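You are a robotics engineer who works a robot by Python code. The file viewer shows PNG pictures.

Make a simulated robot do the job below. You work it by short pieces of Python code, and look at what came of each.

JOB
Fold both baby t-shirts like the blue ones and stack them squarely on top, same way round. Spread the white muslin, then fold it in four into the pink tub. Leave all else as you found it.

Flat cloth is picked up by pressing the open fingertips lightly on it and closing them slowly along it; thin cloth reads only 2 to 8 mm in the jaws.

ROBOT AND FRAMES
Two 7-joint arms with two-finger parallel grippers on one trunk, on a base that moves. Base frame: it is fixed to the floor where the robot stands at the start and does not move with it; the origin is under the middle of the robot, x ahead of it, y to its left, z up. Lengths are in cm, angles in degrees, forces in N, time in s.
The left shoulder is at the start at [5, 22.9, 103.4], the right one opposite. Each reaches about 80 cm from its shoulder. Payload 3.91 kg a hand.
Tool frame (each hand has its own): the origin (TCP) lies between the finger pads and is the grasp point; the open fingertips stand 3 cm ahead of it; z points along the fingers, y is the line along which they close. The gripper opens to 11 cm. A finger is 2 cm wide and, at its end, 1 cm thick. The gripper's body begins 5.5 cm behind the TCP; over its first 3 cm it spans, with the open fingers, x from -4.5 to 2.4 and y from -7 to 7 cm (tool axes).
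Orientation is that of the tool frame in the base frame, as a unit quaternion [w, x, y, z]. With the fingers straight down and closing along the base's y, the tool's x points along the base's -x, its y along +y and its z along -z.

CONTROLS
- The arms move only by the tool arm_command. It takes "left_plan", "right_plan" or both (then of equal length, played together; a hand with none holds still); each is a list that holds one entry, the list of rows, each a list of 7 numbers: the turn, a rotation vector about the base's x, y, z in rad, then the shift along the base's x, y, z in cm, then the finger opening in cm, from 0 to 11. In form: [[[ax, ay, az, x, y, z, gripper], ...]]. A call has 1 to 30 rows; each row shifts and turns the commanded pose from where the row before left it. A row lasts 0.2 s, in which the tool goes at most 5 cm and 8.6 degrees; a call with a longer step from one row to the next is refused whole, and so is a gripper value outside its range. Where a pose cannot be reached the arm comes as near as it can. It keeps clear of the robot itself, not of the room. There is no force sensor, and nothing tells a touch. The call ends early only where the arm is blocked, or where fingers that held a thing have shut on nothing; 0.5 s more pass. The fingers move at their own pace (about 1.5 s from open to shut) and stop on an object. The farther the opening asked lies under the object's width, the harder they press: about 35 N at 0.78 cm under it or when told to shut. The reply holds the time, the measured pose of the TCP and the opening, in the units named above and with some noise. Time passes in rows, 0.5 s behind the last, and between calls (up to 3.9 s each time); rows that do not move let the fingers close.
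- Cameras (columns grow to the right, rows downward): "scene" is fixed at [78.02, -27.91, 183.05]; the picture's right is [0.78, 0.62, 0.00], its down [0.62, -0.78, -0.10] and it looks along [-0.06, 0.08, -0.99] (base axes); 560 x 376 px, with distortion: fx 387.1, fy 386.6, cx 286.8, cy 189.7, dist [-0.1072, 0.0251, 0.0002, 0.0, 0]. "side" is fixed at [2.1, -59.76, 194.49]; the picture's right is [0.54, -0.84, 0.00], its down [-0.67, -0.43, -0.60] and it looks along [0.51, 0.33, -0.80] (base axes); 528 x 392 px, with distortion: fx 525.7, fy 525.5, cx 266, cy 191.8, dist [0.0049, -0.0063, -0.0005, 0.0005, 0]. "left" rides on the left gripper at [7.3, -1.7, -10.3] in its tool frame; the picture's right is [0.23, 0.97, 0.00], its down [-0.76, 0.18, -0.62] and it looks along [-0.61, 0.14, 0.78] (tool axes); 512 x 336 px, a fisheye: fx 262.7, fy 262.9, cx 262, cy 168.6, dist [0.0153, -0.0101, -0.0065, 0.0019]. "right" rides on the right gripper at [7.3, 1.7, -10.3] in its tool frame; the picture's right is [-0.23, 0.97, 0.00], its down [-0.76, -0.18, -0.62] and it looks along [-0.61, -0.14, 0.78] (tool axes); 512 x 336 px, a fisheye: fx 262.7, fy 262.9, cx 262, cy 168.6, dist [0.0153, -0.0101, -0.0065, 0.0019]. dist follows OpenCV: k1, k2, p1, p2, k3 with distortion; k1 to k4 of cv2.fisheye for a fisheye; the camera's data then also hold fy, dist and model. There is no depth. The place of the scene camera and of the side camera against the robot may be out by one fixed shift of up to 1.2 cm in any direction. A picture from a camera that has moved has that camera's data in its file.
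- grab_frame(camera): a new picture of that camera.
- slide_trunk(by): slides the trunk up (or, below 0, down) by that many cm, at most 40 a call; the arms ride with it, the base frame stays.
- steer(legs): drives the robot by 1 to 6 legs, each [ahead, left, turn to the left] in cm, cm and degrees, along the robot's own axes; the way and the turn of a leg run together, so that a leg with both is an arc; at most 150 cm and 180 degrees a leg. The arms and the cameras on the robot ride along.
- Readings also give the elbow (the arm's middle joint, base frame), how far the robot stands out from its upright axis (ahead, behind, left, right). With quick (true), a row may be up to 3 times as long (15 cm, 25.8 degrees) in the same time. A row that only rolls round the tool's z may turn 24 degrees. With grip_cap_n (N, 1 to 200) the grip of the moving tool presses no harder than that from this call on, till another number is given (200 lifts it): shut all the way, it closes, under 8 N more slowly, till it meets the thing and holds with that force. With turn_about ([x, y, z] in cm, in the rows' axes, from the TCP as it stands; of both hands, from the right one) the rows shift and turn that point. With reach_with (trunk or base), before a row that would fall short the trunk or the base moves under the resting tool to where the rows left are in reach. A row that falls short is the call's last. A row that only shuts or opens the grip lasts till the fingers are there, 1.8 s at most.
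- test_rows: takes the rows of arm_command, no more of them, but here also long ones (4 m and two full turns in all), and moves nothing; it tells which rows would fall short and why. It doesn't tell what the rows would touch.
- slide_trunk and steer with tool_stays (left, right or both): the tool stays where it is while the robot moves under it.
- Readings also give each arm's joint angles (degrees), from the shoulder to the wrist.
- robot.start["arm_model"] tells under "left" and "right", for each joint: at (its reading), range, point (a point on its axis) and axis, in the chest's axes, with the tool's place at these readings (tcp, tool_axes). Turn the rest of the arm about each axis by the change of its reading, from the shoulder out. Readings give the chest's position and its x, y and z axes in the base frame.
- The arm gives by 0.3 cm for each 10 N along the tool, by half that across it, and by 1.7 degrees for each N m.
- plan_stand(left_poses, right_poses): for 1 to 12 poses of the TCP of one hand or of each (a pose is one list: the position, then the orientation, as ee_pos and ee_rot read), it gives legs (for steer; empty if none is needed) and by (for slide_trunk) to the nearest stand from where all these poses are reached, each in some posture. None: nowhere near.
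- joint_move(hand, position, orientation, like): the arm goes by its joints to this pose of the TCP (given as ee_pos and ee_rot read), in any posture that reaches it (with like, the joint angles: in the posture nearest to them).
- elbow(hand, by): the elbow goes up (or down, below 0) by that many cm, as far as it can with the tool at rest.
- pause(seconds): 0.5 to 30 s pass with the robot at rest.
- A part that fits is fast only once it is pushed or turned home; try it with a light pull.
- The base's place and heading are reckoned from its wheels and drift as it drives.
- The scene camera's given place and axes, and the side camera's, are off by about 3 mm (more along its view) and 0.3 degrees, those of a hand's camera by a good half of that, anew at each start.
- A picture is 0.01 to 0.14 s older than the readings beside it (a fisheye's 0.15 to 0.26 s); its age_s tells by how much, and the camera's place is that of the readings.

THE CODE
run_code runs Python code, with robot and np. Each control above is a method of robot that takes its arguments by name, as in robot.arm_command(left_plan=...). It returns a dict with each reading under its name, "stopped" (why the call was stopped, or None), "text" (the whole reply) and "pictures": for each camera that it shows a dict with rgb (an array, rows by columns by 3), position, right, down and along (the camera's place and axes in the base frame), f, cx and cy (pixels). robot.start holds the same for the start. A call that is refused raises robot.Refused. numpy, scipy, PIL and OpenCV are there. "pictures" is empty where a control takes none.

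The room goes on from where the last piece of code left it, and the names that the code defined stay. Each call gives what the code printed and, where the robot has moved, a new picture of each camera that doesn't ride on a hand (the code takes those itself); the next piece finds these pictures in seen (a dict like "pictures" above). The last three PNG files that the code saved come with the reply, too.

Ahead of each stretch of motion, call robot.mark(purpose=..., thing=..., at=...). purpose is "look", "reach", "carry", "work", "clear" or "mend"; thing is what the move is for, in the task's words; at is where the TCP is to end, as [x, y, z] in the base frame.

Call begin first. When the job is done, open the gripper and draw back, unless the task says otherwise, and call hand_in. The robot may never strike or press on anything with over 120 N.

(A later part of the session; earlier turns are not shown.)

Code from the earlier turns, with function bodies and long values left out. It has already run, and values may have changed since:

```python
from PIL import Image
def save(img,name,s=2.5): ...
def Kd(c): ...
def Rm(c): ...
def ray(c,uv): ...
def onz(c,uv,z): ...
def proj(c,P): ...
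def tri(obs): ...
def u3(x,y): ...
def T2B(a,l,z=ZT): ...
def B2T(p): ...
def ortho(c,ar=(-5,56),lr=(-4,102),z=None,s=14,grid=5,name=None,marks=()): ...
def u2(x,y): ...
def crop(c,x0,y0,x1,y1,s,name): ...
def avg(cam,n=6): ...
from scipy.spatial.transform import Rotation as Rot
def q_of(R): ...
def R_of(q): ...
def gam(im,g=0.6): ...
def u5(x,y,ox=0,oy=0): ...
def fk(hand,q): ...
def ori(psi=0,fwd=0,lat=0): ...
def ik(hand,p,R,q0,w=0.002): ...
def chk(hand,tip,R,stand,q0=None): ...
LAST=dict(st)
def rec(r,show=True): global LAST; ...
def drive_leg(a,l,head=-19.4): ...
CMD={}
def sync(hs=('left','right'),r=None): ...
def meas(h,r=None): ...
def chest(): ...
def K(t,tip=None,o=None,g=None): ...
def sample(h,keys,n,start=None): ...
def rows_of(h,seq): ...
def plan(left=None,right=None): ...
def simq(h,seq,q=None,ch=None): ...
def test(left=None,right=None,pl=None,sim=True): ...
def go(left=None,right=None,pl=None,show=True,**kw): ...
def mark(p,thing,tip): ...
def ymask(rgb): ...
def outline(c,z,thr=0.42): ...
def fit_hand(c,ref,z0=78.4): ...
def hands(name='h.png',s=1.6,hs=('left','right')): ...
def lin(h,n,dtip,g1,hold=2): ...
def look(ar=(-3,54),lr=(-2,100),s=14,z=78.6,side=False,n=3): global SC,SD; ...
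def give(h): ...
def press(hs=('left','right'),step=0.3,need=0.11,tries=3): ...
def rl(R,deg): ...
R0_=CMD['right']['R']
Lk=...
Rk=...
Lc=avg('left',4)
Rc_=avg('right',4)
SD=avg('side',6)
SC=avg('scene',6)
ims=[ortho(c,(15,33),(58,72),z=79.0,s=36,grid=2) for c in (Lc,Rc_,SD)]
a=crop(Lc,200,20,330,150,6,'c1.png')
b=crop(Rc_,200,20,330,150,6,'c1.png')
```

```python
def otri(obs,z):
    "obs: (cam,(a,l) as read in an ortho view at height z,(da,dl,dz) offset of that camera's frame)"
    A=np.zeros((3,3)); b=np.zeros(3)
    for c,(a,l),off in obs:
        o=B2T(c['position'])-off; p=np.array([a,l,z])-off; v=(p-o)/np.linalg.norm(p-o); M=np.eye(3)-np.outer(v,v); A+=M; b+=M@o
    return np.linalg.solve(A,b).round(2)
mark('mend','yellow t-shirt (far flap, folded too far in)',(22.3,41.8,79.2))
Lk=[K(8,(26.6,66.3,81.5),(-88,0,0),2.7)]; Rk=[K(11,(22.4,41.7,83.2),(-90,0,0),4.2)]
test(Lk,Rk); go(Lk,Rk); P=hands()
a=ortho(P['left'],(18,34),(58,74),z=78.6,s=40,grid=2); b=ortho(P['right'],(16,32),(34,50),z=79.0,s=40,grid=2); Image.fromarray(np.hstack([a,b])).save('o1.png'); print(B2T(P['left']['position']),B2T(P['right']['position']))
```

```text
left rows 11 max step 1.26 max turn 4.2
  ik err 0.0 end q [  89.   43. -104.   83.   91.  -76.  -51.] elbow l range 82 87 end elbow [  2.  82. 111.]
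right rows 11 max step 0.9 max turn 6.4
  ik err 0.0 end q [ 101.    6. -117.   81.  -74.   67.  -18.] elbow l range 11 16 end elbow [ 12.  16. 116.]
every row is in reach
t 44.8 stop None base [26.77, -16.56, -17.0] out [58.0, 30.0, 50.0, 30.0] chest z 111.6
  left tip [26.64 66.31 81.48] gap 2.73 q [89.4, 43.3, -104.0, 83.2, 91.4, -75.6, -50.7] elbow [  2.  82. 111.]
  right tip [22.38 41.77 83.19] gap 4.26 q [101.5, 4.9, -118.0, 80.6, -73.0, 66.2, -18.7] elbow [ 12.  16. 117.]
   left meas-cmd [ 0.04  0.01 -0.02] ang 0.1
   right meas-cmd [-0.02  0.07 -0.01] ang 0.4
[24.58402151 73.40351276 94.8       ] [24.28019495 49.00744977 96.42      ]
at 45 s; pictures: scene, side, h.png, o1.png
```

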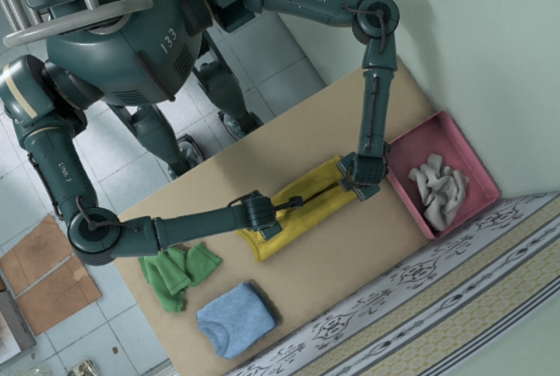

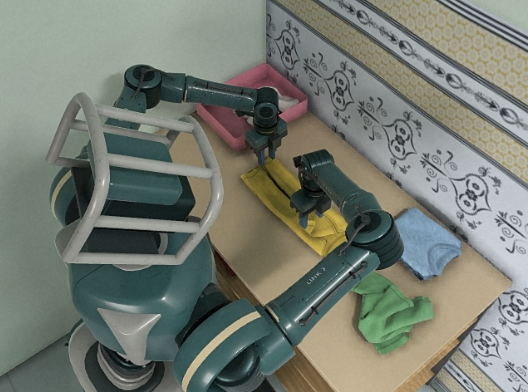

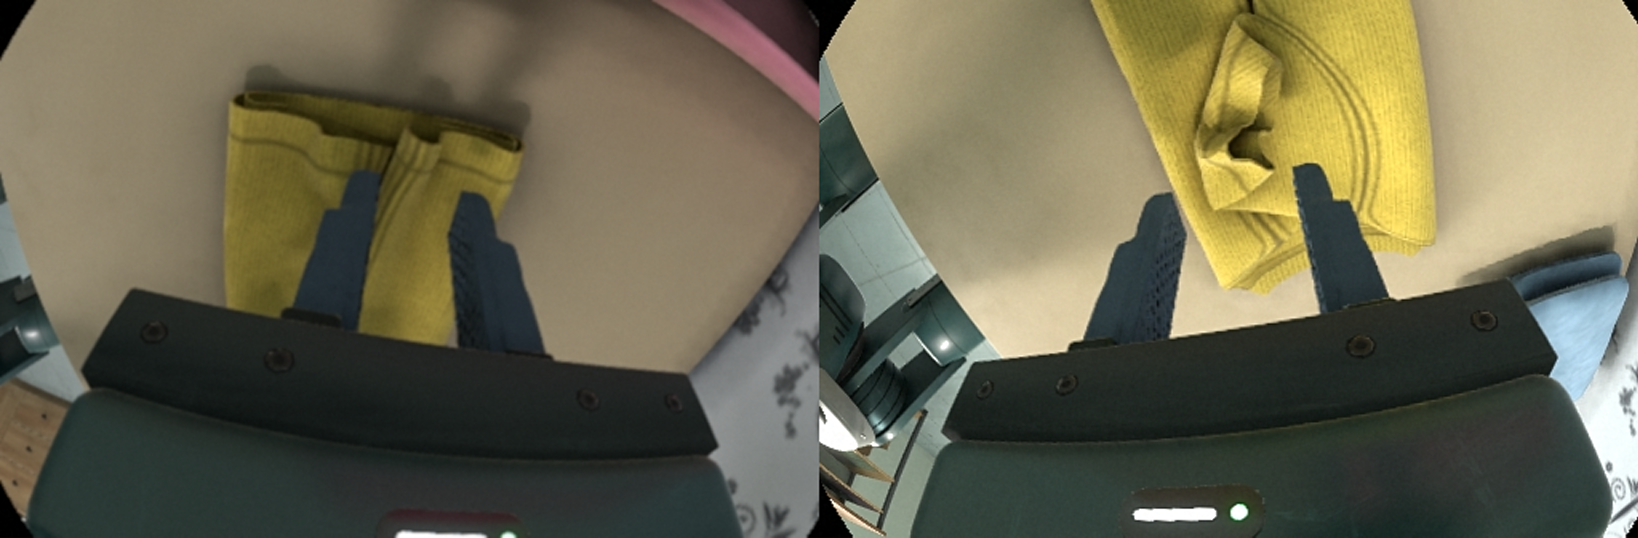

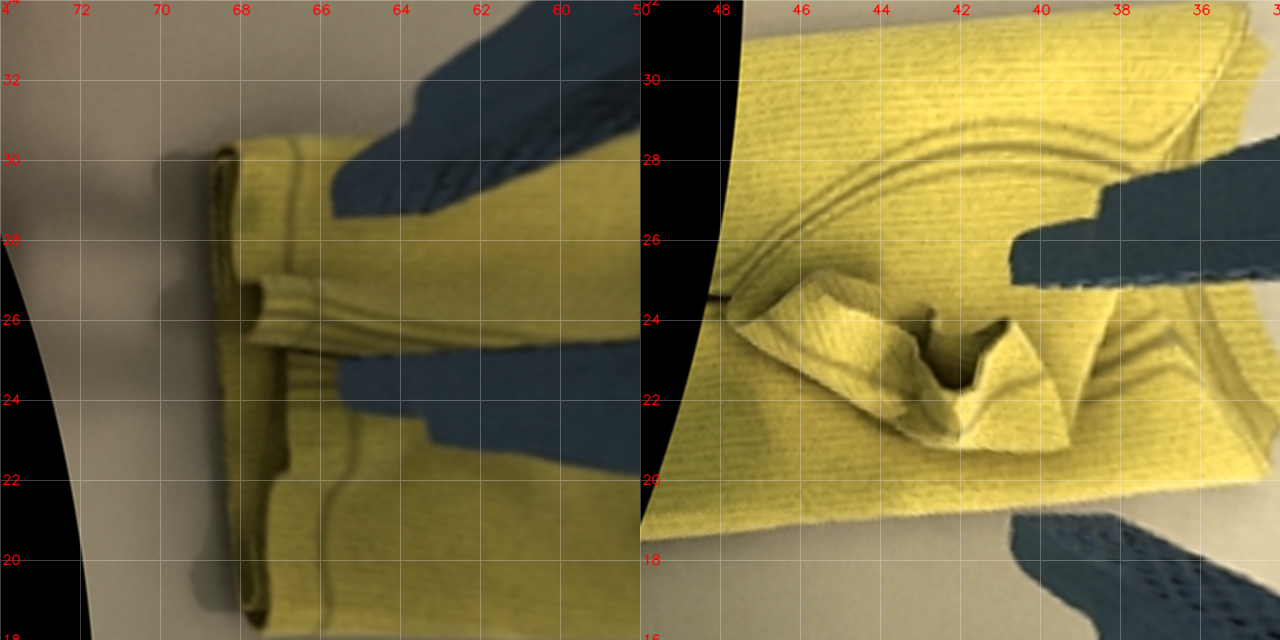

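```python
go([K(5,(26.55,66.5,78.2))],[K(5,(22.5,41.7,79.35),None,4.4)],show=False)
go(pl={'left':lin('left',6,(-0.9,0,0),0,1),'right':lin('right',6,(-0.4,0,0),0,1)})
Lk=[K(4,(27.8,66.5,80.6)),K(9,(32.3,66.6,81.6))]
Rk=[K(4,(25.5,42,84.8)),K(9,(33.5,42.3,88.0),(-90,5,0))]
go(Lk,Rk); P=hands(); crop(avg('side',3),230,140,380,280,6,'c3.png');
```

```text
t 47.7 stop None base [26.77, -16.56, -17.0] out [57.0, 30.0, 50.0, 30.0] chest z 111.6
  left tip [25.63 66.52 78.26] gap 0.24 q [85.8, 44.0, -104.6, 84.1, 88.8, -72.3, -49.8] elbow [  2.  83. 109.]
  right tip [22.19 41.66 79.4 ] gap 0.29 q [97.5, 4.0, -120.2, 79.3, -75.9, 62.9, -17.6] elbow [ 12.  17. 115.]
   left meas-cmd [-0.02  0.02  0.06] ang 0.1
   right meas-cmd [ 0.09 -0.04  0.05] ang 0.3
t 50.1 stop None base [26.77, -16.56, -17.0] out [64.0, 30.0, 45.0, 30.0] chest z 111.54
  left tip [32.26 66.56 81.62] gap 0.24 q [88.5, 33.8, -103.3, 64.2, 95.1, -76.6, -60.6] elbow [  5.  78. 110.]
  right tip [33.48 42.28 87.97] gap 0.29 q [99.5, -2.8, -114.9, 51.0, -70.4, 73.7, -37.6] elbow [ 12.  20. 116.]
   left meas-cmd [-0.04 -0.04  0.02] ang 0.1
   right meas-cmd [-0.02 -0.02 -0.03] ang 0.4
at 51 s; pictures: scene, side, h.png, c3.png
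```

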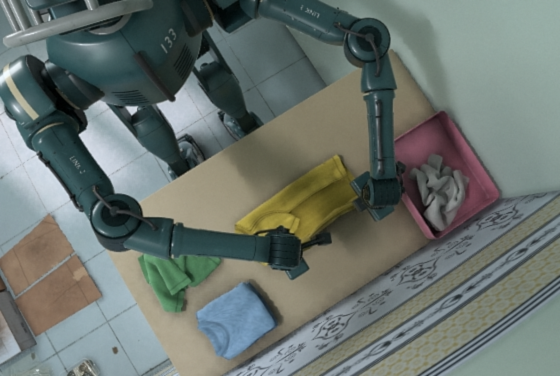

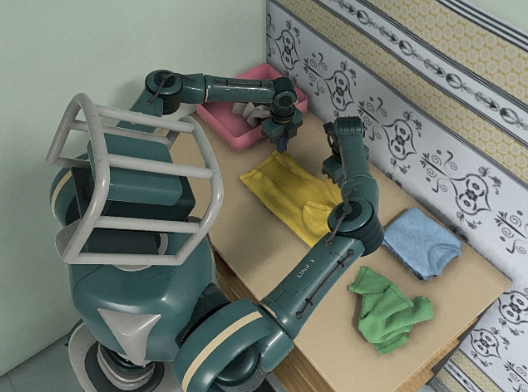

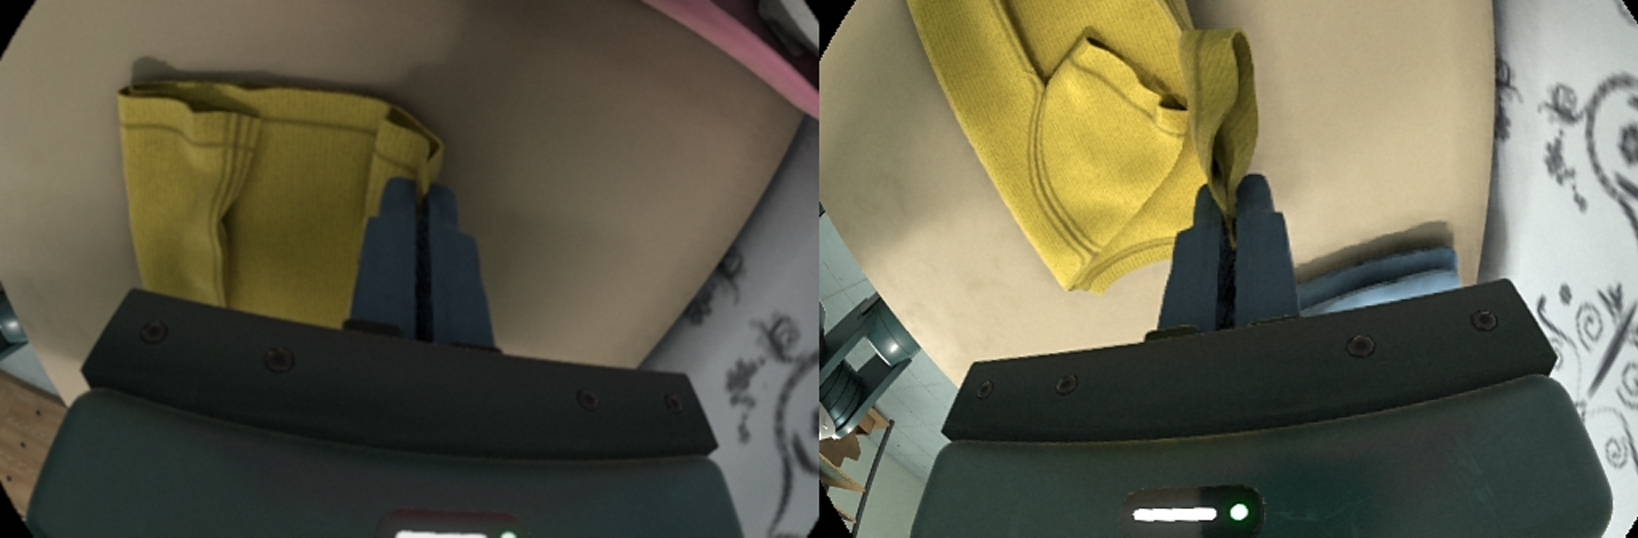

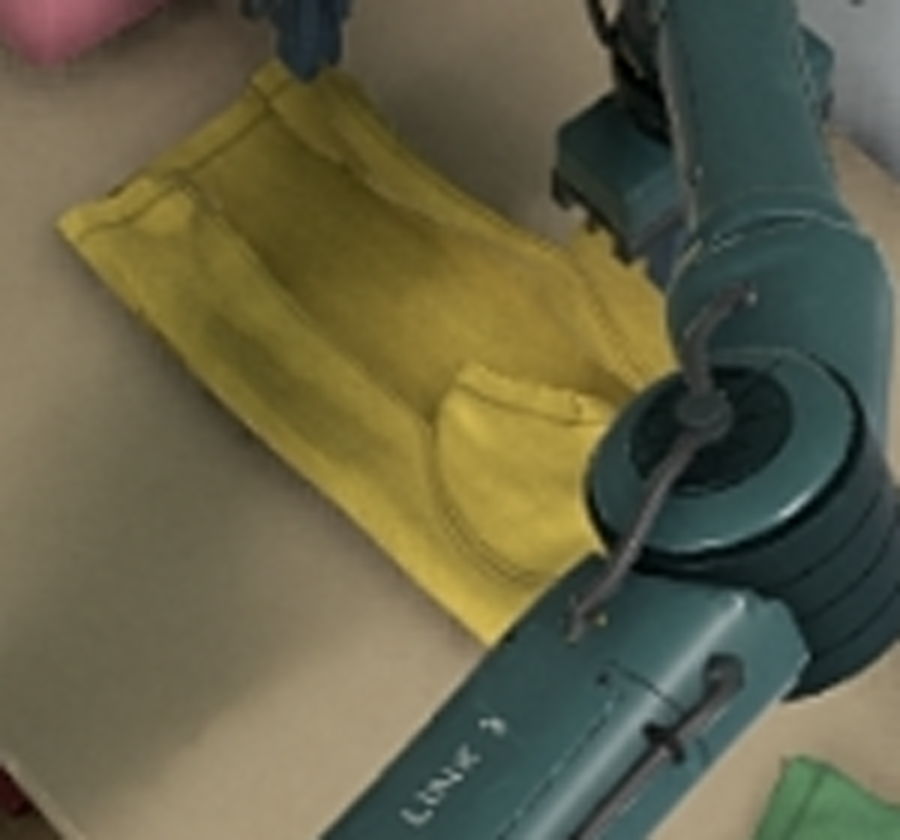

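```python
Lk=[K(4,(35.2,66.6,79.9)),K(8,(33.0,66.5,81.2),(-88,10,0)),K(14,(30.6,66.4,80.2),(-88,30,0))]
Rk=[K(4,(40.3,42.5,86.3),(-90,17,3)),K(8,(34.5,42.3,87.4),(-90,20,3)),K(14,(26.3,42.0,81.8),(-90,35,3))]
test(Lk,Rk); go(Lk,Rk)
P=hands(); look((5,45),(25,75),s=18); crop(avg('side',3),230,140,380,280,6,'c3.png');
```

```text
left rows 14 max step 1.41 max turn 3.3
  ik err 0.0 end q [  86.   52. -107.  100.   56.  -52.  -28.] elbow l range 75 86 end elbow [ -1.  86. 109.]
right rows 14 max step 2.84 max turn 3.1
  ik err 0.0 end q [ 107.    1. -131.   99. -120.   54.   27.] elbow l range 17 23 end elbow [ 11.  18. 119.]
every row is in reach
t 54.2 stop None base [26.77, -16.56, -17.0] out [58.0, 30.0, 53.0, 30.0] chest z 111.5
  left tip [30.6  66.41 80.18] gap 0.24 q [87.5, 51.5, -109.1, 99.5, 57.4, -51.4, -27.6] elbow [ -1.  85. 110.]
  right tip [26.3  41.99 81.88] gap 0.29 q [104.7, 2.7, -128.1, 98.8, -121.2, 56.8, 25.3] elbow [ 12.  17. 118.]
   left meas-cmd [-0.    0.01 -0.02] ang 0.3
   right meas-cmd [ 0.   -0.01  0.08] ang 0.3
at 54 s; pictures: scene, side, h.png, o1.png, c3.png
```

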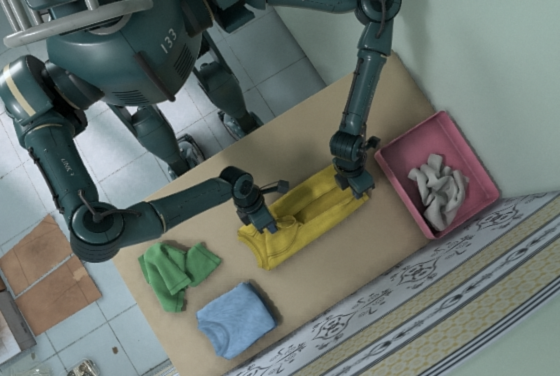

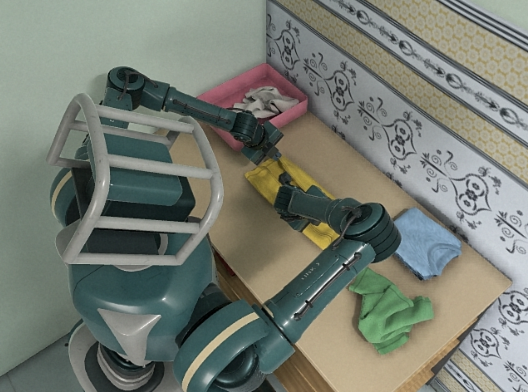

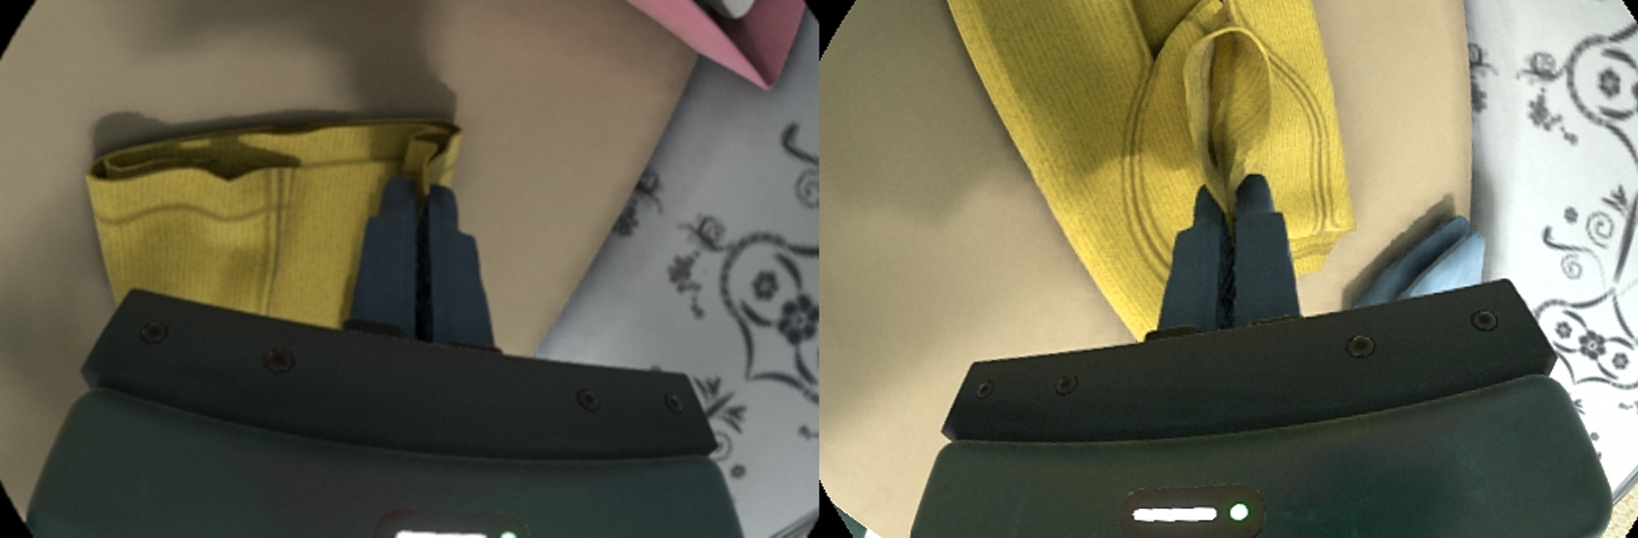

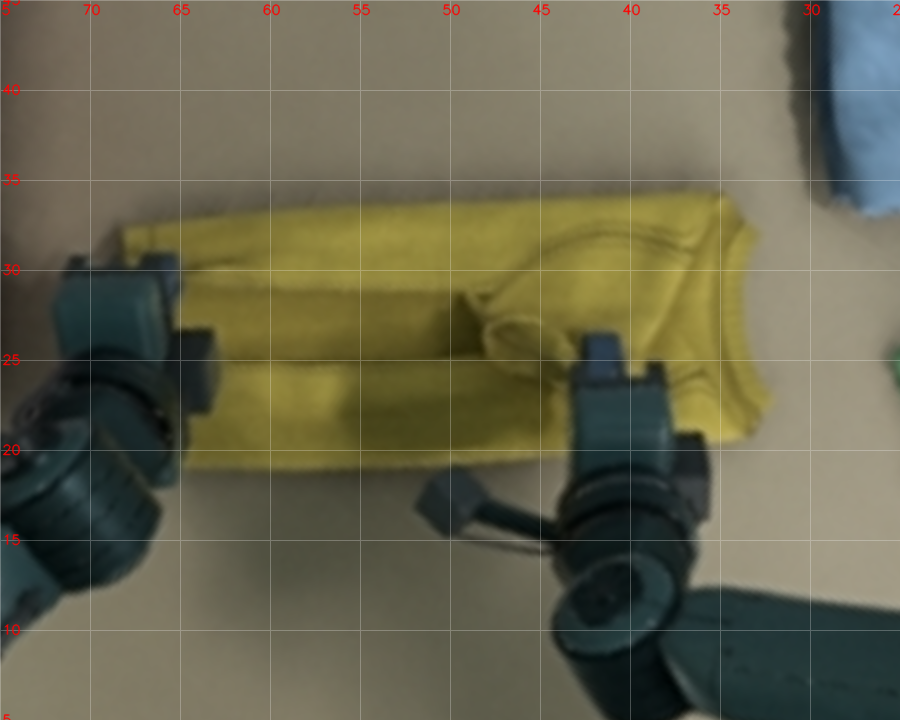

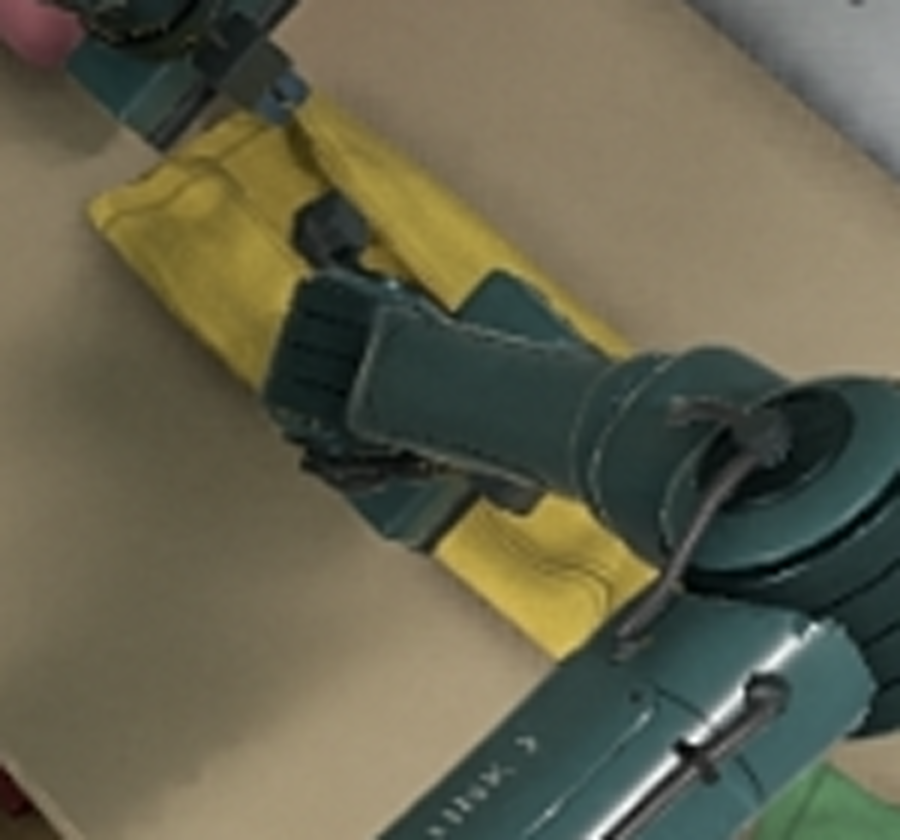

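```python
mark('clear','yellow t-shirt',(24,48,89))
Lk=[K(2,(30.3,66.4,79.8)),K(5,(29.5,66.4,79.6),(-88,25,0),2.0),K(8,(27.6,66.4,79.7),(-88,16,0)),K(14,(29,67,89),(-130,6,0),3.5)]
Rk=[K(2,(25.9,42,80.9)),K(5,(24.9,42,80.5),(-90,30,3),2.6),K(8,(21.8,42,80.3),(-90,20,0)),K(14,(18,47,89),(-50,25,0),3.5)]
test(Lk,Rk); go(Lk,Rk)
P=hands(); look((5,45),(25,75),s=18); crop(avg('side',3),230,140,380,280,6,'c3.png');
```

```text
left rows 14 max step 2.56 max turn 7.2
  ik err 0.0 end q [  99.   45. -104.   85.   93.  -78.  -93.] elbow l range 83 86 end elbow [  2.  83. 115.]
right rows 14 max step 2.72 max turn 6.7
  ik err 0.0 end q [ 115.   -4. -117.  102.  -95.   64.  -21.] elbow l range 17 21 end elbow [  9.  21. 124.]
every row is in reach
t 58.0 stop None base [26.77, -16.56, -17.0] out [60.0, 30.0, 50.0, 30.0] chest z 111.51
  left tip [28.93 67.09 89.1 ] gap 3.58 q [99.0, 45.1, -104.6, 84.9, 93.7, -77.5, -93.5] elbow [  1.  83. 115.]
  right tip [18.07 46.95 89.03] gap 3.38 q [115.8, -4.1, -117.8, 101.7, -95.1, 63.7, -21.0] elbow [  9.  21. 124.]
   left meas-cmd [-0.07  0.09  0.1 ] ang 0.3
   right meas-cmd [ 0.07 -0.05  0.03] ang 0.2
at 58 s; pictures: scene, side, h.png, o1.png, c3.png
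```

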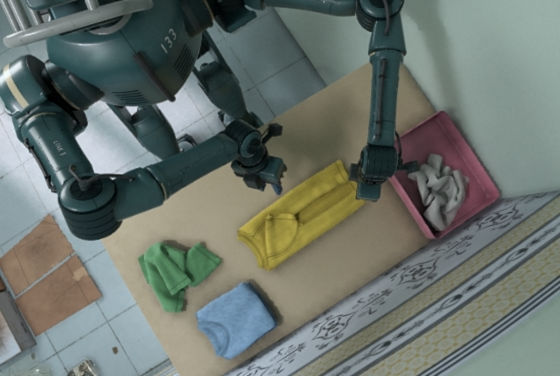

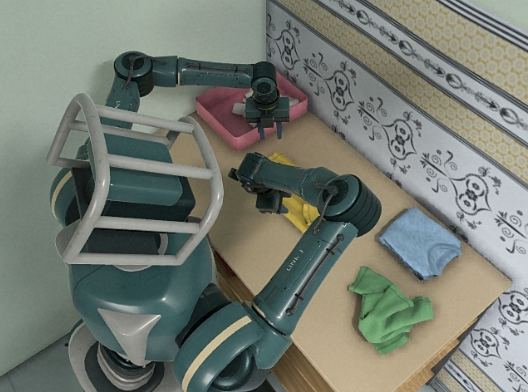

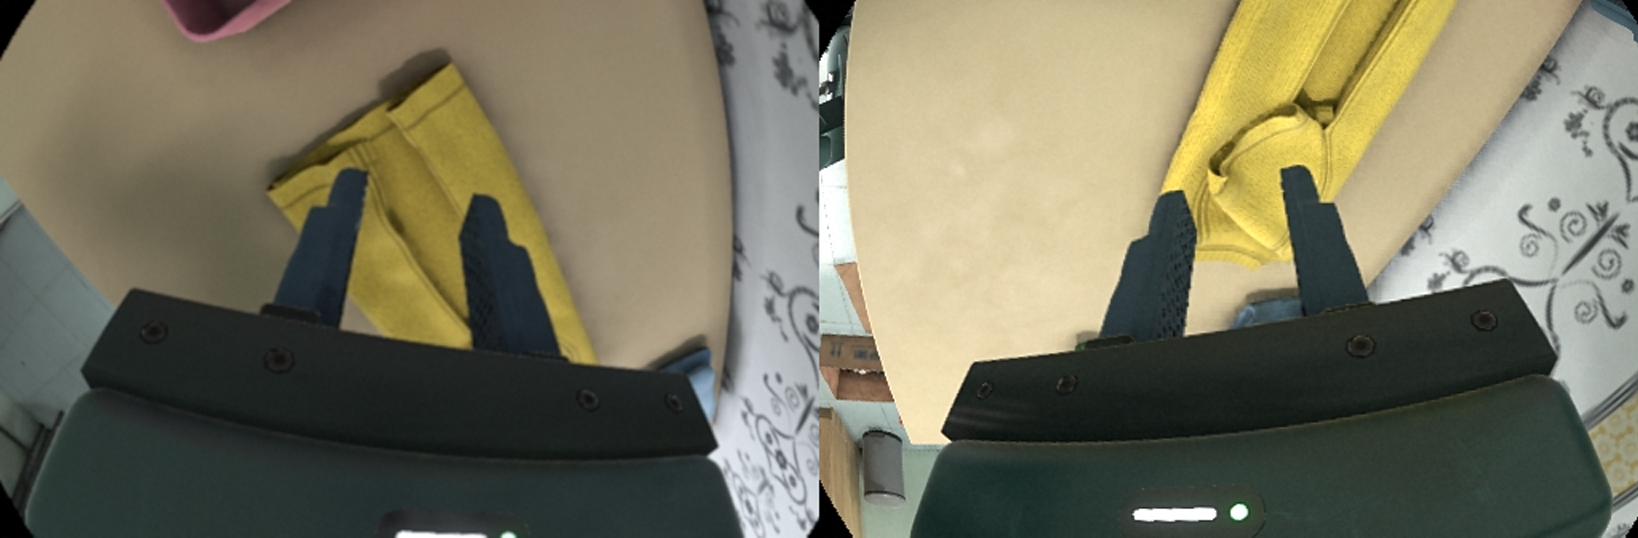

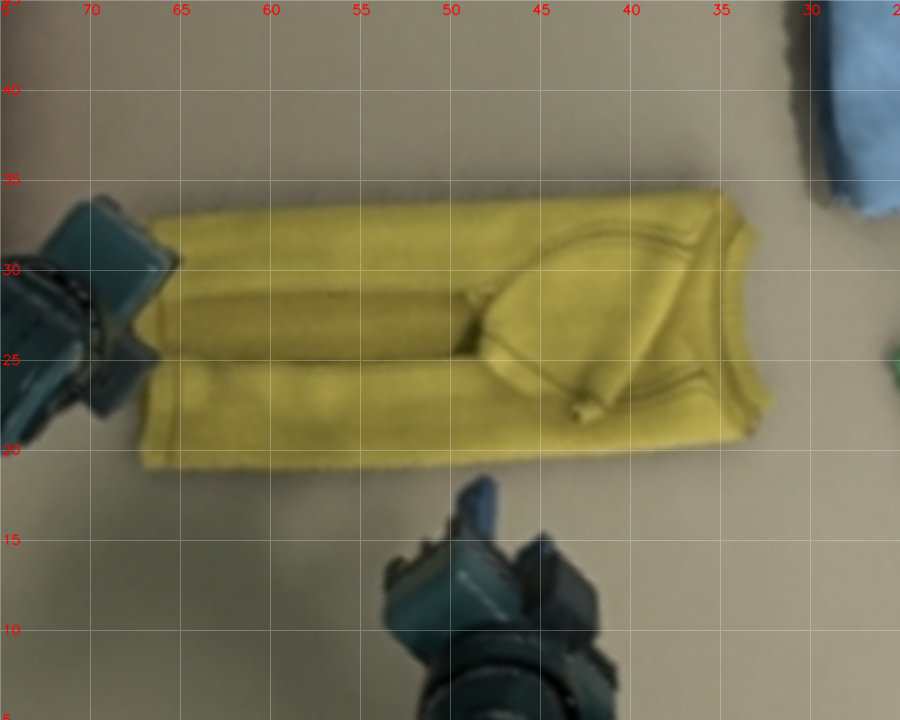

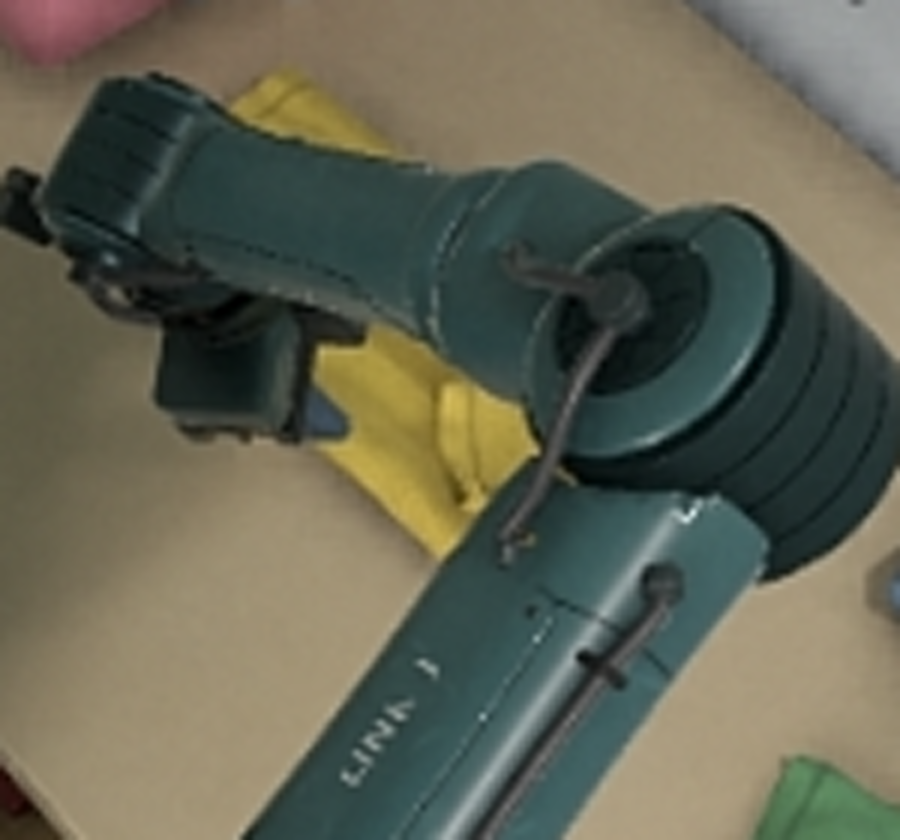

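```python
def tilt(psi,th,az):
    t=np.tan(np.radians(th)); return ori(psi,np.degrees(np.arctan(t*np.cos(np.radians(az)))),np.degrees(np.arctan(t*np.sin(np.radians(az)))))
def hand_pts(s):
    "rough sphere model of one gripper: (centre,radius)"
    R=s['R']; tcp=s['tip']-3*R[:,2]; out=[]
    for y in (-5.5,-2.7,0,2.7,5.5):
        for x in (-3,0.9):
            for z in (-7,-10): out.append((tcp+R@np.array([x,y,z]),1.6))
    for z in (2.2,0,-2.5,-4.5):
        for sg in (-1,1): out.append((tcp+R@np.array([0,sg*(s['g']/2+.6),z]),1.1))
    out+=[(tcp+R@np.array([0,0,-13]),4.2),(tcp+R@np.array([0,0,-19]),5.8)]
    return out
def arm_pts(h,s,pts):
    out=hand_pts(s); R=s['R']; tcp=s['tip']-3*R[:,2]
    out+=[(tcp+R@np.array([7.8,-1.7 if h=='left' else 1.7,-11]),2.4),(tcp+R@np.array([5,-1 if h=='left' else 1,-13]),1.2)]
    if pts is not None:
        for u in np.linspace(0,1,7)[:-1]: out.append((pts[3]*(1-u)+pts[5]*u,6.3 if u==0 else 4.3))
        for u in (.4,.7): out.append((pts[1]*(1-u)+pts[3]*u,5.5))
    return np.array([o[0] for o in out]),np.array([o[1] for o in out])
def clear(left=None,right=None,pl=None):
    pl=pl or plan(left,right); n=len(next(iter(pl.values()))); full={h:pl.get(h,[CMD[h]]*n) for h in ('left','right')}
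    sq={h:simq(h,full[h]) for h in full}; d=[];wl=[];wb=[];lo=[]
    for i in range(n):
        A,ra=arm_pts('left',full['left'][i],sq['left'][i][2]); B,rb=arm_pts('right',full['right'][i],sq['right'][i][2])
        d.append((np.linalg.norm(A[:,None]-B[None],axis=2)-ra[:,None]-rb[None]).min())
        wl.append(98.4-max((A[:,1]+ra).max(),(B[:,1]+rb).max())); wb.append(51.8-max((A[:,0]+ra).max(),(B[:,0]+rb).max()))
        m=np.r_[0:20,28:len(A)]; lo.append(min((A[m,2]-ra[m]).min(),(B[m,2]-rb[m]).min()))
    print('clear: arms %.1f (row %d), left wall %.1f, back wall %.1f, lowest body z %.1f'%(min(d),np.argmin(d),min(wl),min(wb),min(lo)))
_test=test
def test(left=None,right=None,pl=None,sim=True):
    _test(left,right,pl,sim); clear(left,right,pl)
mark('reach','yellow t-shirt (hem)',(31,66.3,78.3))
Lk=[K(9,(31.0,66.4,82.3),(-177.5,4,0),3.6)]; Rk=[K(9,(23.0,65.8,82.5),tilt(14,34,14),3.6)]
test(Lk,Rk)
```

```text
left rows 9 max step 0.97 max turn 5.3
  ik err 0.0 end q [  91.   39. -106.   75.   93.  -72. -144.] elbow l range 80 83 end elbow [  4.  80. 111.]
right rows 9 max step 2.8 max turn 7.0
  ik err 1.97 end q [  71.  -22.  -90.   61. -142.   75. -104.] elbow l range 22 30 end elbow [  7.  30. 102.]
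right hand would fall short: row 8, 9 (row 8: joint 2 at its end (1 is at the shoulder); short by 1.3 cm and 4.0 degrees; no clear posture reaches the last pose from here; it does with the base 7.1 cm ahead and 7.1 to the left; it does with the tool turned by [10.0, 10.0, 6.0] degrees about the base axes; with reach_with the robot looks for a place from which the rows are in reach)
clear: arms 3.1 (row 8), left wall 9.3, back wall 11.7, lowest body z 87.3
at 58 s; pictures: scene, side
```

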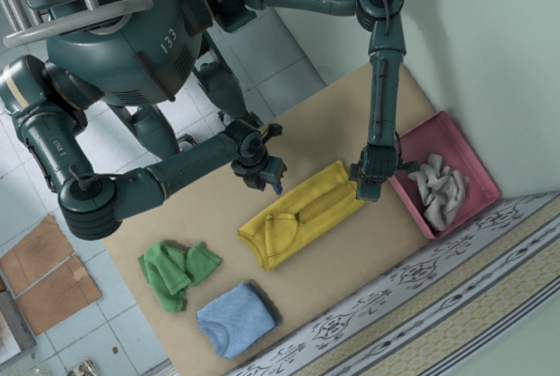

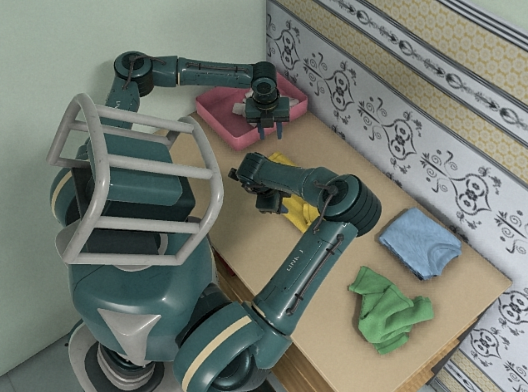

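```python
def dry(stand,segs,q0=None,start=None):
    "simulate key lists from another stand (a,l,z,yaw deg); segs=[(Lk,Rk),...]"
    ch=(np.array(stand[:3],float),Rot.from_euler('z',stand[3],degrees=True).as_matrix()); c0,R0=chest()
    cur={}; q={}
    for h in ('left','right'):
        M=ch[1]@R0.T; cur[h]=(start or {}).get(h) or dict(tip=M@(CMD[h]['tip']-c0)+ch[0],R=M@CMD[h]['R'],g=CMD[h]['g']); q[h]=np.array((q0 or {}).get(h,LAST[h+'_joint angles']),float)
    for Lk,Rk in segs:
        n=int(max(k[-1]['t'] for k in (Lk,Rk) if k)); S={}; Q={}
        for h,k in (('left',Lk),('right',Rk)):
            S[h]=sample(h,k,n,cur[h]) if k else [cur[h]]*n; Q[h]=simq(h,S[h],q[h],ch); cur[h]=S[h][-1]; q[h]=Q[h][-1][0]
        d=[];wl=[];wb=[]
        for i in range(n):
            A,ra=arm_pts('left',S['left'][i],Q['left'][i][2]); B,rb=arm_pts('right',S['right'][i],Q['right'][i][2])
            d.append((np.linalg.norm(A[:,None]-B[None],axis=2)-ra[:,None]-rb[None]).min()); wl.append(98.4-(A[:,1]+ra).max()); wb.append(51.8-max((A[:,0]+ra).max(),(B[:,0]+rb).max()))
        print('seg: arms %.1f(row %d) lwall %.1f bwall %.1f'%(min(d),np.argmin(d),min(wl),min(wb)),*[f"| {h} err {max(x[1] for x in Q[h]):.2f} q {q[h].round(0).astype(int).tolist()}" for h in Q])
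    return cur,q
for bl in (43.5,45.5):
  print(bl)
  dry((-24.4,bl,111.5,2.4),[([K(9,(31.0,66.4,82.3),(-177.5,4,0),3.6),K(13,(31,66.4,78))],[K(9,(23.0,65.8,82.5),tilt(18,32,18),3.6),K(13,(23,65.8,78.7))]),
   ([K(4,(31.2,60.5,84),None,0),K(8,(31.6,52.5,88.8),(-177.5,6,8)),K(12,(32,44,86)),K(16,(32.2,39.5,81.2),(-177.5,8,18))],
    [K(4,(23.2,60,84.6),None,0),K(8,(23.6,52,89.4),(8,31,14)),K(12,(24,43.5,86.6)),K(16,(24.2,39,81.8),(0,32,25))])])
```

```text
43.5
seg: arms 2.4(row 8) lwall 4.7 bwall 11.7 | left err 0.00 q [87, 33, -107, 74, 90, -68, -138] | right err 0.00 q [90, -22, -119, 66, -114, 57, -92]
seg: arms 2.3(row 15) lwall 9.8 bwall 11.2 | left err 0.53 q [79, -22, -91, 28, 64, -90, -128] | right err 0.00 q [95, 37, -120, 116, -140, 43, -72]
45.5
seg: arms 2.4(row 8) lwall 2.9 bwall 11.7 | left err 0.00 q [87, 30, -107, 74, 90, -69, -135] | right err 0.00 q [97, -22, -127, 72, -109, 51, -86]
seg: arms 2.4(row 3) lwall 8.9 bwall 11.2 | left err 1.57 q [79, -22, -90, 31, 64, -89, -126] | right err 0.00 q [103, 37, -130, 118, -142, 37, -66]
at 58 s; pictures: none, as the robot has not moved
```

```python
def step(legs,**kw):
    c0,Rc0=chest(); old={h:dict(CMD[h]) for h in CMD}
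    r=rec(robot.steer(legs=legs,**kw)); sync(); print('stand',B2T(list(r['robot x, y, heading'][:2])+[0]).round(1)[:2],'heading',r['robot x, y, heading'][2]); return r
step([[0.1,5.0,0]])
Lk=[K(9,(31.0,66.4,82.3),(-177.5,4,0),3.6)]; Rk=[K(9,(23.0,65.7,82.5),tilt(20,32,20),3.6)]
test(Lk,Rk)
```

```text
t 59.4 stop None base [28.17, -11.6, -16.7] out [60.0, 30.0, 50.0, 30.0] chest z 111.5
  left tip [28.83 72.09 89.06] gap 3.58 q [99.0, 45.1, -104.6, 84.9, 93.7, -77.5, -93.4] elbow [  1.  88. 115.]
  right tip [17.96 51.99 89.04] gap 3.38 q [115.8, -4.2, -117.8, 101.7, -95.1, 63.7, -20.9] elbow [  9.  26. 124.]
stand [-24.7  43.5] heading -16.7
left rows 9 max step 1.26 max turn 5.3
  ik err 0.0 end q [  91.   33. -105.   75.   92.  -73. -138.] elbow l range 83 88 end elbow [  5.  83. 111.]
right rows 9 max step 2.16 max turn 7.6
  ik err 0.0 end q [  99.  -22. -121.   70. -105.   54.  -93.] elbow l range 27 35 end elbow [  8.  35. 115.]
every row is in reach
clear: arms 2.2 (row 8), left wall 4.3, back wall 11.7, lowest body z 87.8
at 59 s; pictures: scene, side
```

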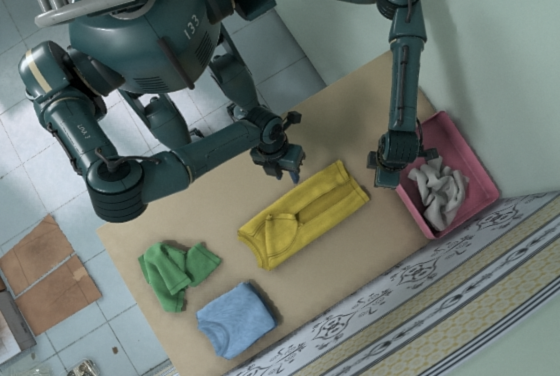

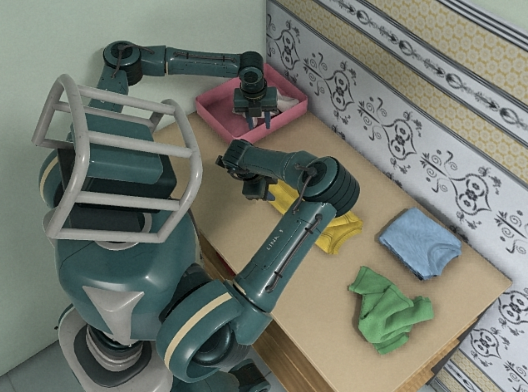

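```python
SY=avg('scene',4)
go(Lk,Rk); P=hands()
a=ortho(P['left'],(16,36),(56,74),z=78.2,s=34,grid=2); b=ortho(P['right'],(16,36),(56,74),z=78.5,s=34,grid=2); c=ortho(SY,(16,36),(56,70),z=78.8,s=34,grid=2); Image.fromarray(np.hstack([a,b,c])).save('o1.png')
```

```text
t 62.3 stop None base [28.18, -11.58, -16.7] out [66.0, 30.0, 45.0, 30.0] chest z 111.39
  left tip [30.99 66.36 82.25] gap 3.58 q [90.5, 33.5, -104.5, 75.4, 91.5, -73.0, -138.0] elbow [  5.  83. 111.]
  right tip [22.97 65.66 82.5 ] gap 3.38 q [93.4, -19.0, -114.3, 70.2, -112.5, 59.5, -95.7] elbow [  9.  34. 112.]
   left meas-cmd [-0.01 -0.04 -0.05] ang 0.3
   right meas-cmd [-0.03 -0.04 -0.  ] ang 0.3
at 62 s; pictures: scene, side, h.png, o1.png
```

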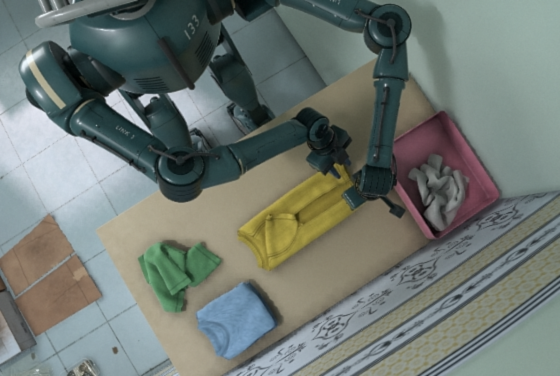

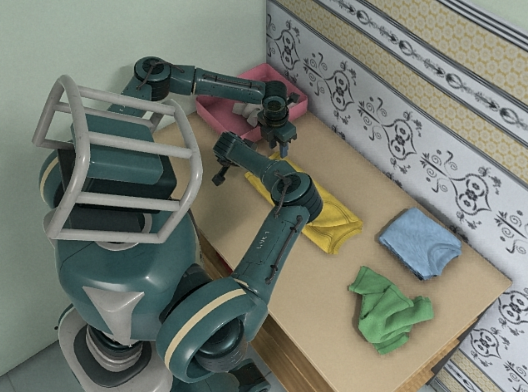

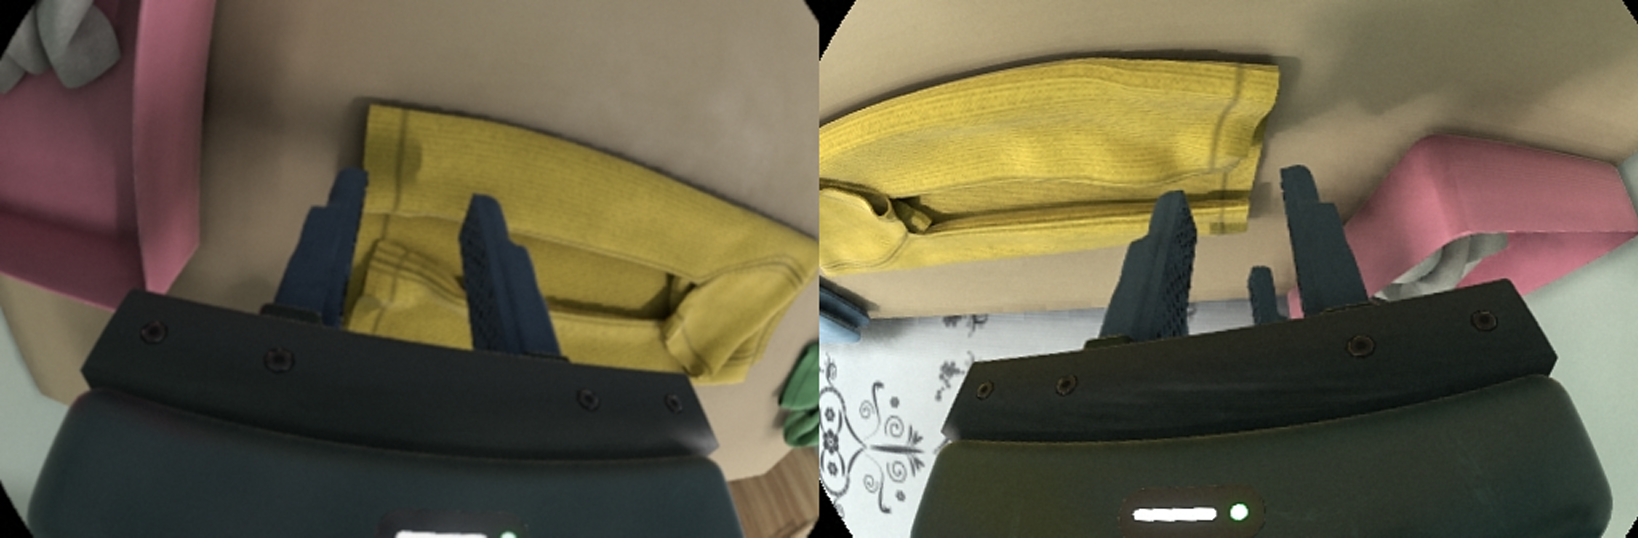

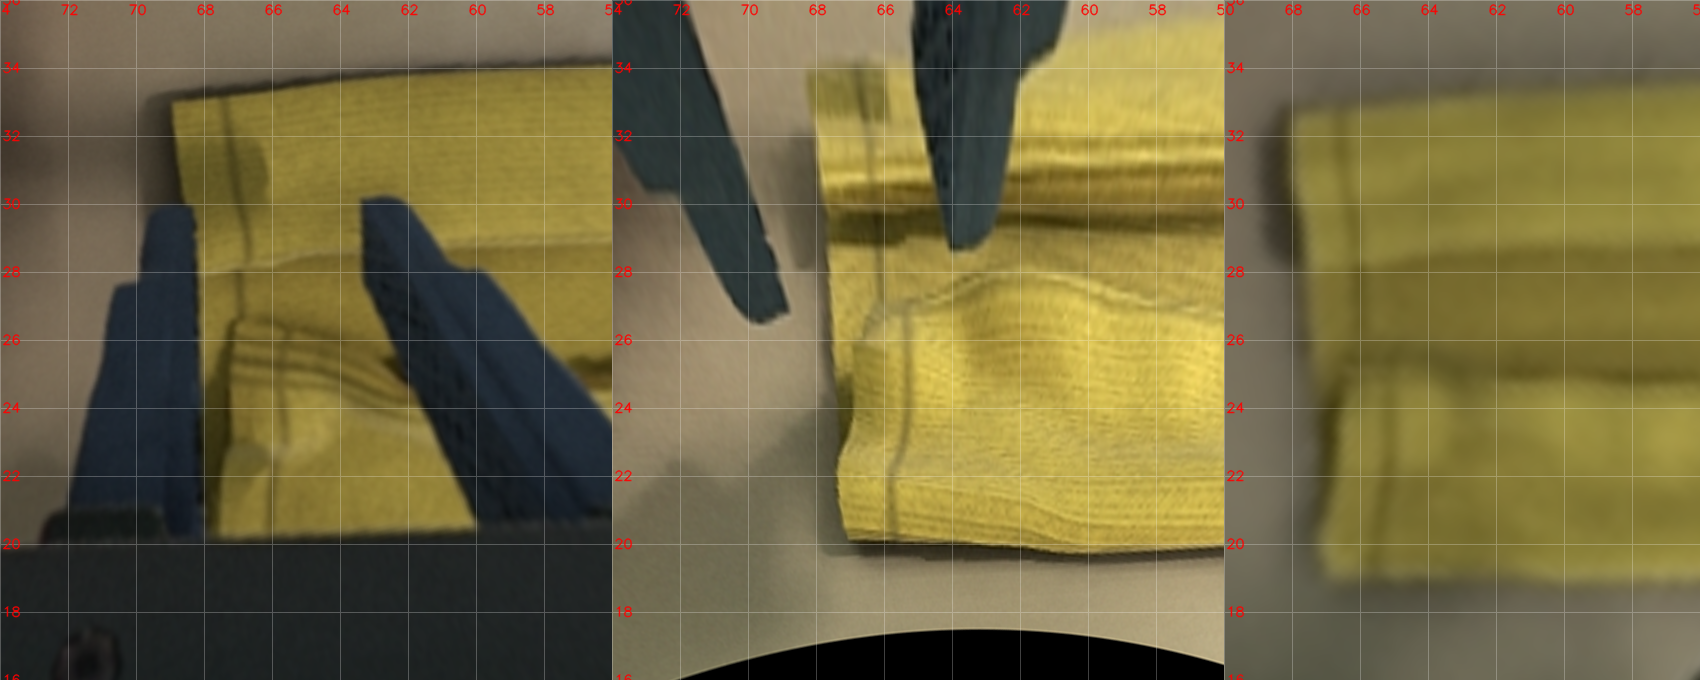

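```python
go([K(4,(31.1,66.4,78.9)),K(6,(31.1,66.4,77.9))],[K(4,(23.3,65.55,79.6)),K(6,(23.3,65.55,78.6))],show=False)
if press():
    mark('work','yellow t-shirt (fold the hem up to the neck)',(32.2,39.5,81.2))
    go(pl={'left':lin('left',7,(0.05,-1.3,0),0,1),'right':lin('right',7,(0.4,-1.2,0),0,1)})
P=hands()
```

```text
{'left': (0.26, array([31.17, 66.34, 78.16])), 'right': (0.12, array([23.25, 65.53, 78.72]))}
t 65.6 stop None base [28.18, -11.58, -16.7] out [66.0, 30.0, 44.0, 30.0] chest z 111.44
  left tip [31.29 65.09 78.17] gap 0.62 q [86.5, 30.1, -106.0, 71.9, 89.6, -68.9, -137.0] elbow [  6.  82. 109.]
  right tip [23.65 64.39 78.72] gap 0.4 q [85.7, -16.6, -113.2, 68.8, -120.3, 59.8, -96.7] elbow [ 10.  33. 108.]
   left meas-cmd [ 0.14 -0.01  0.27] ang 0.4
   right meas-cmd [-0.05  0.04  0.12] ang 0.1
at 66 s; pictures: scene, side, h.png
```

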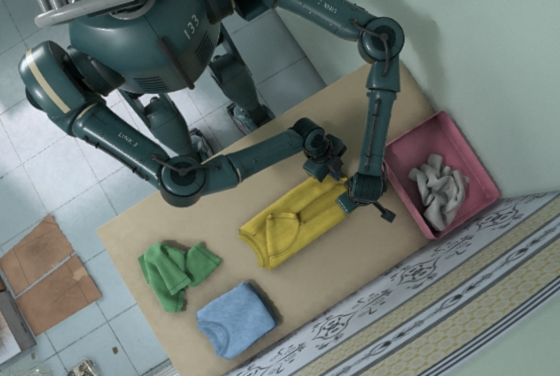

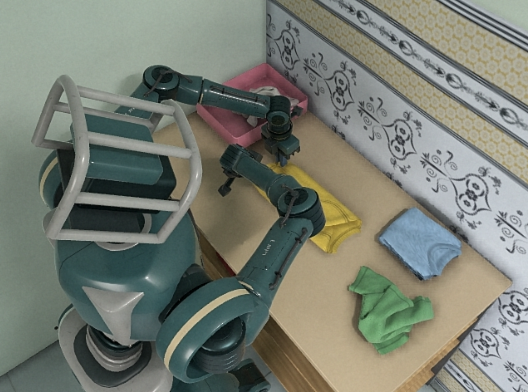

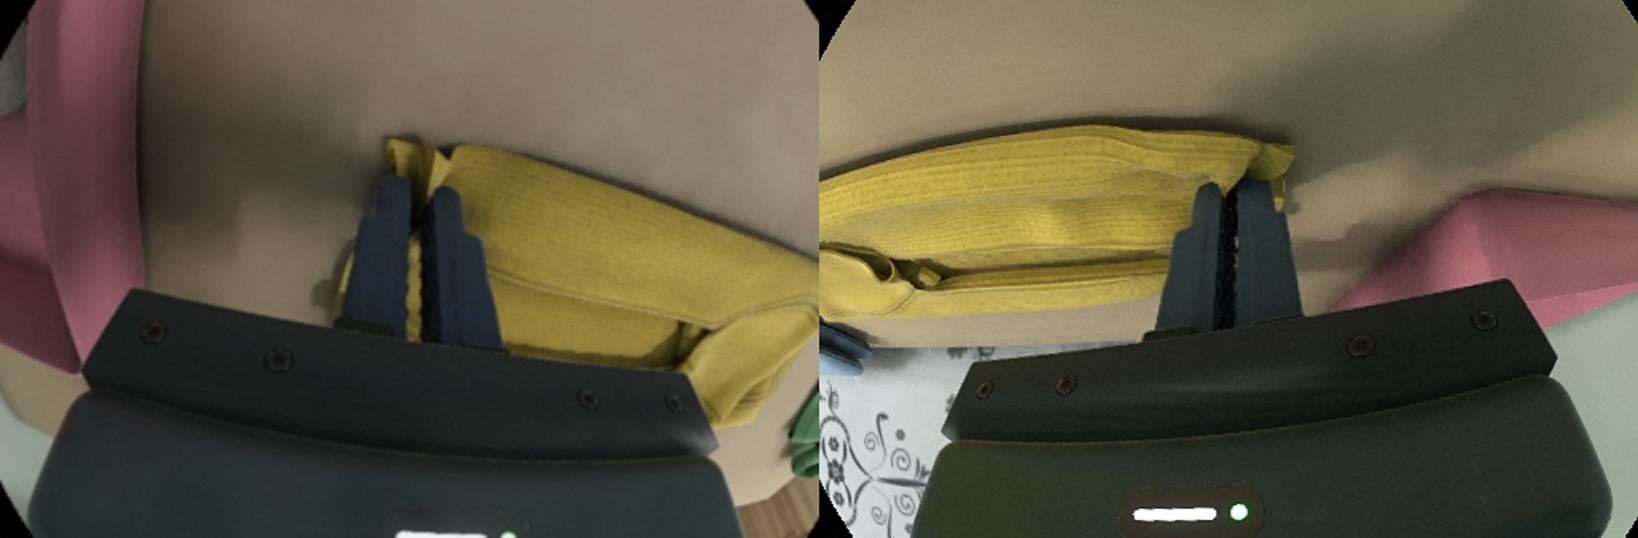

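```python
Lk=[K(4,(31.4,61.5,83.8)),K(9,(31.7,53.5,88.3),(-177.5,6,5))]
Rk=[K(4,(23.8,60.9,84.4)),K(9,(24.0,53.0,88.9),tilt(12,33,20))]
test(Lk,Rk); go(Lk,Rk); P=hands(); crop(avg('side',3),230,140,380,280,6,'c3.png');
```

```text
left rows 9 max step 2.08 max turn 1.1
  ik err 0.0 end q [  96.   14. -103.   69.   92.  -81. -125.] elbow l range 74 81 end elbow [  9.  74. 114.]
right rows 9 max step 2.03 max turn 1.6
  ik err 0.0 end q [  99.    7. -107.   99. -118.   66.  -87.] elbow l range 20 32 end elbow [ 12.  20. 116.]
every row is in reach
clear: arms 1.8 (row 0), left wall 10.6, back wall 11.3, lowest body z 85.6
t 68.3 stop None base [28.18, -11.58, -16.7] out [65.0, 30.0, 35.0, 30.0] chest z 111.51
  left tip [31.75 53.4  88.31] gap 0.59 q [96.5, 13.9, -103.8, 69.4, 92.2, -81.0, -124.8] elbow [  9.  73. 114.]
  right tip [24.01 53.01 88.87] gap 0.39 q [99.2, 7.2, -107.0, 99.3, -117.5, 66.2, -87.6] elbow [ 12.  20. 116.]
   left meas-cmd [ 0.05 -0.1   0.01] ang 0.3
   right meas-cmd [ 0.01  0.01 -0.03] ang 0.2
at 68 s; pictures: scene, side, h.png, c3.png
```

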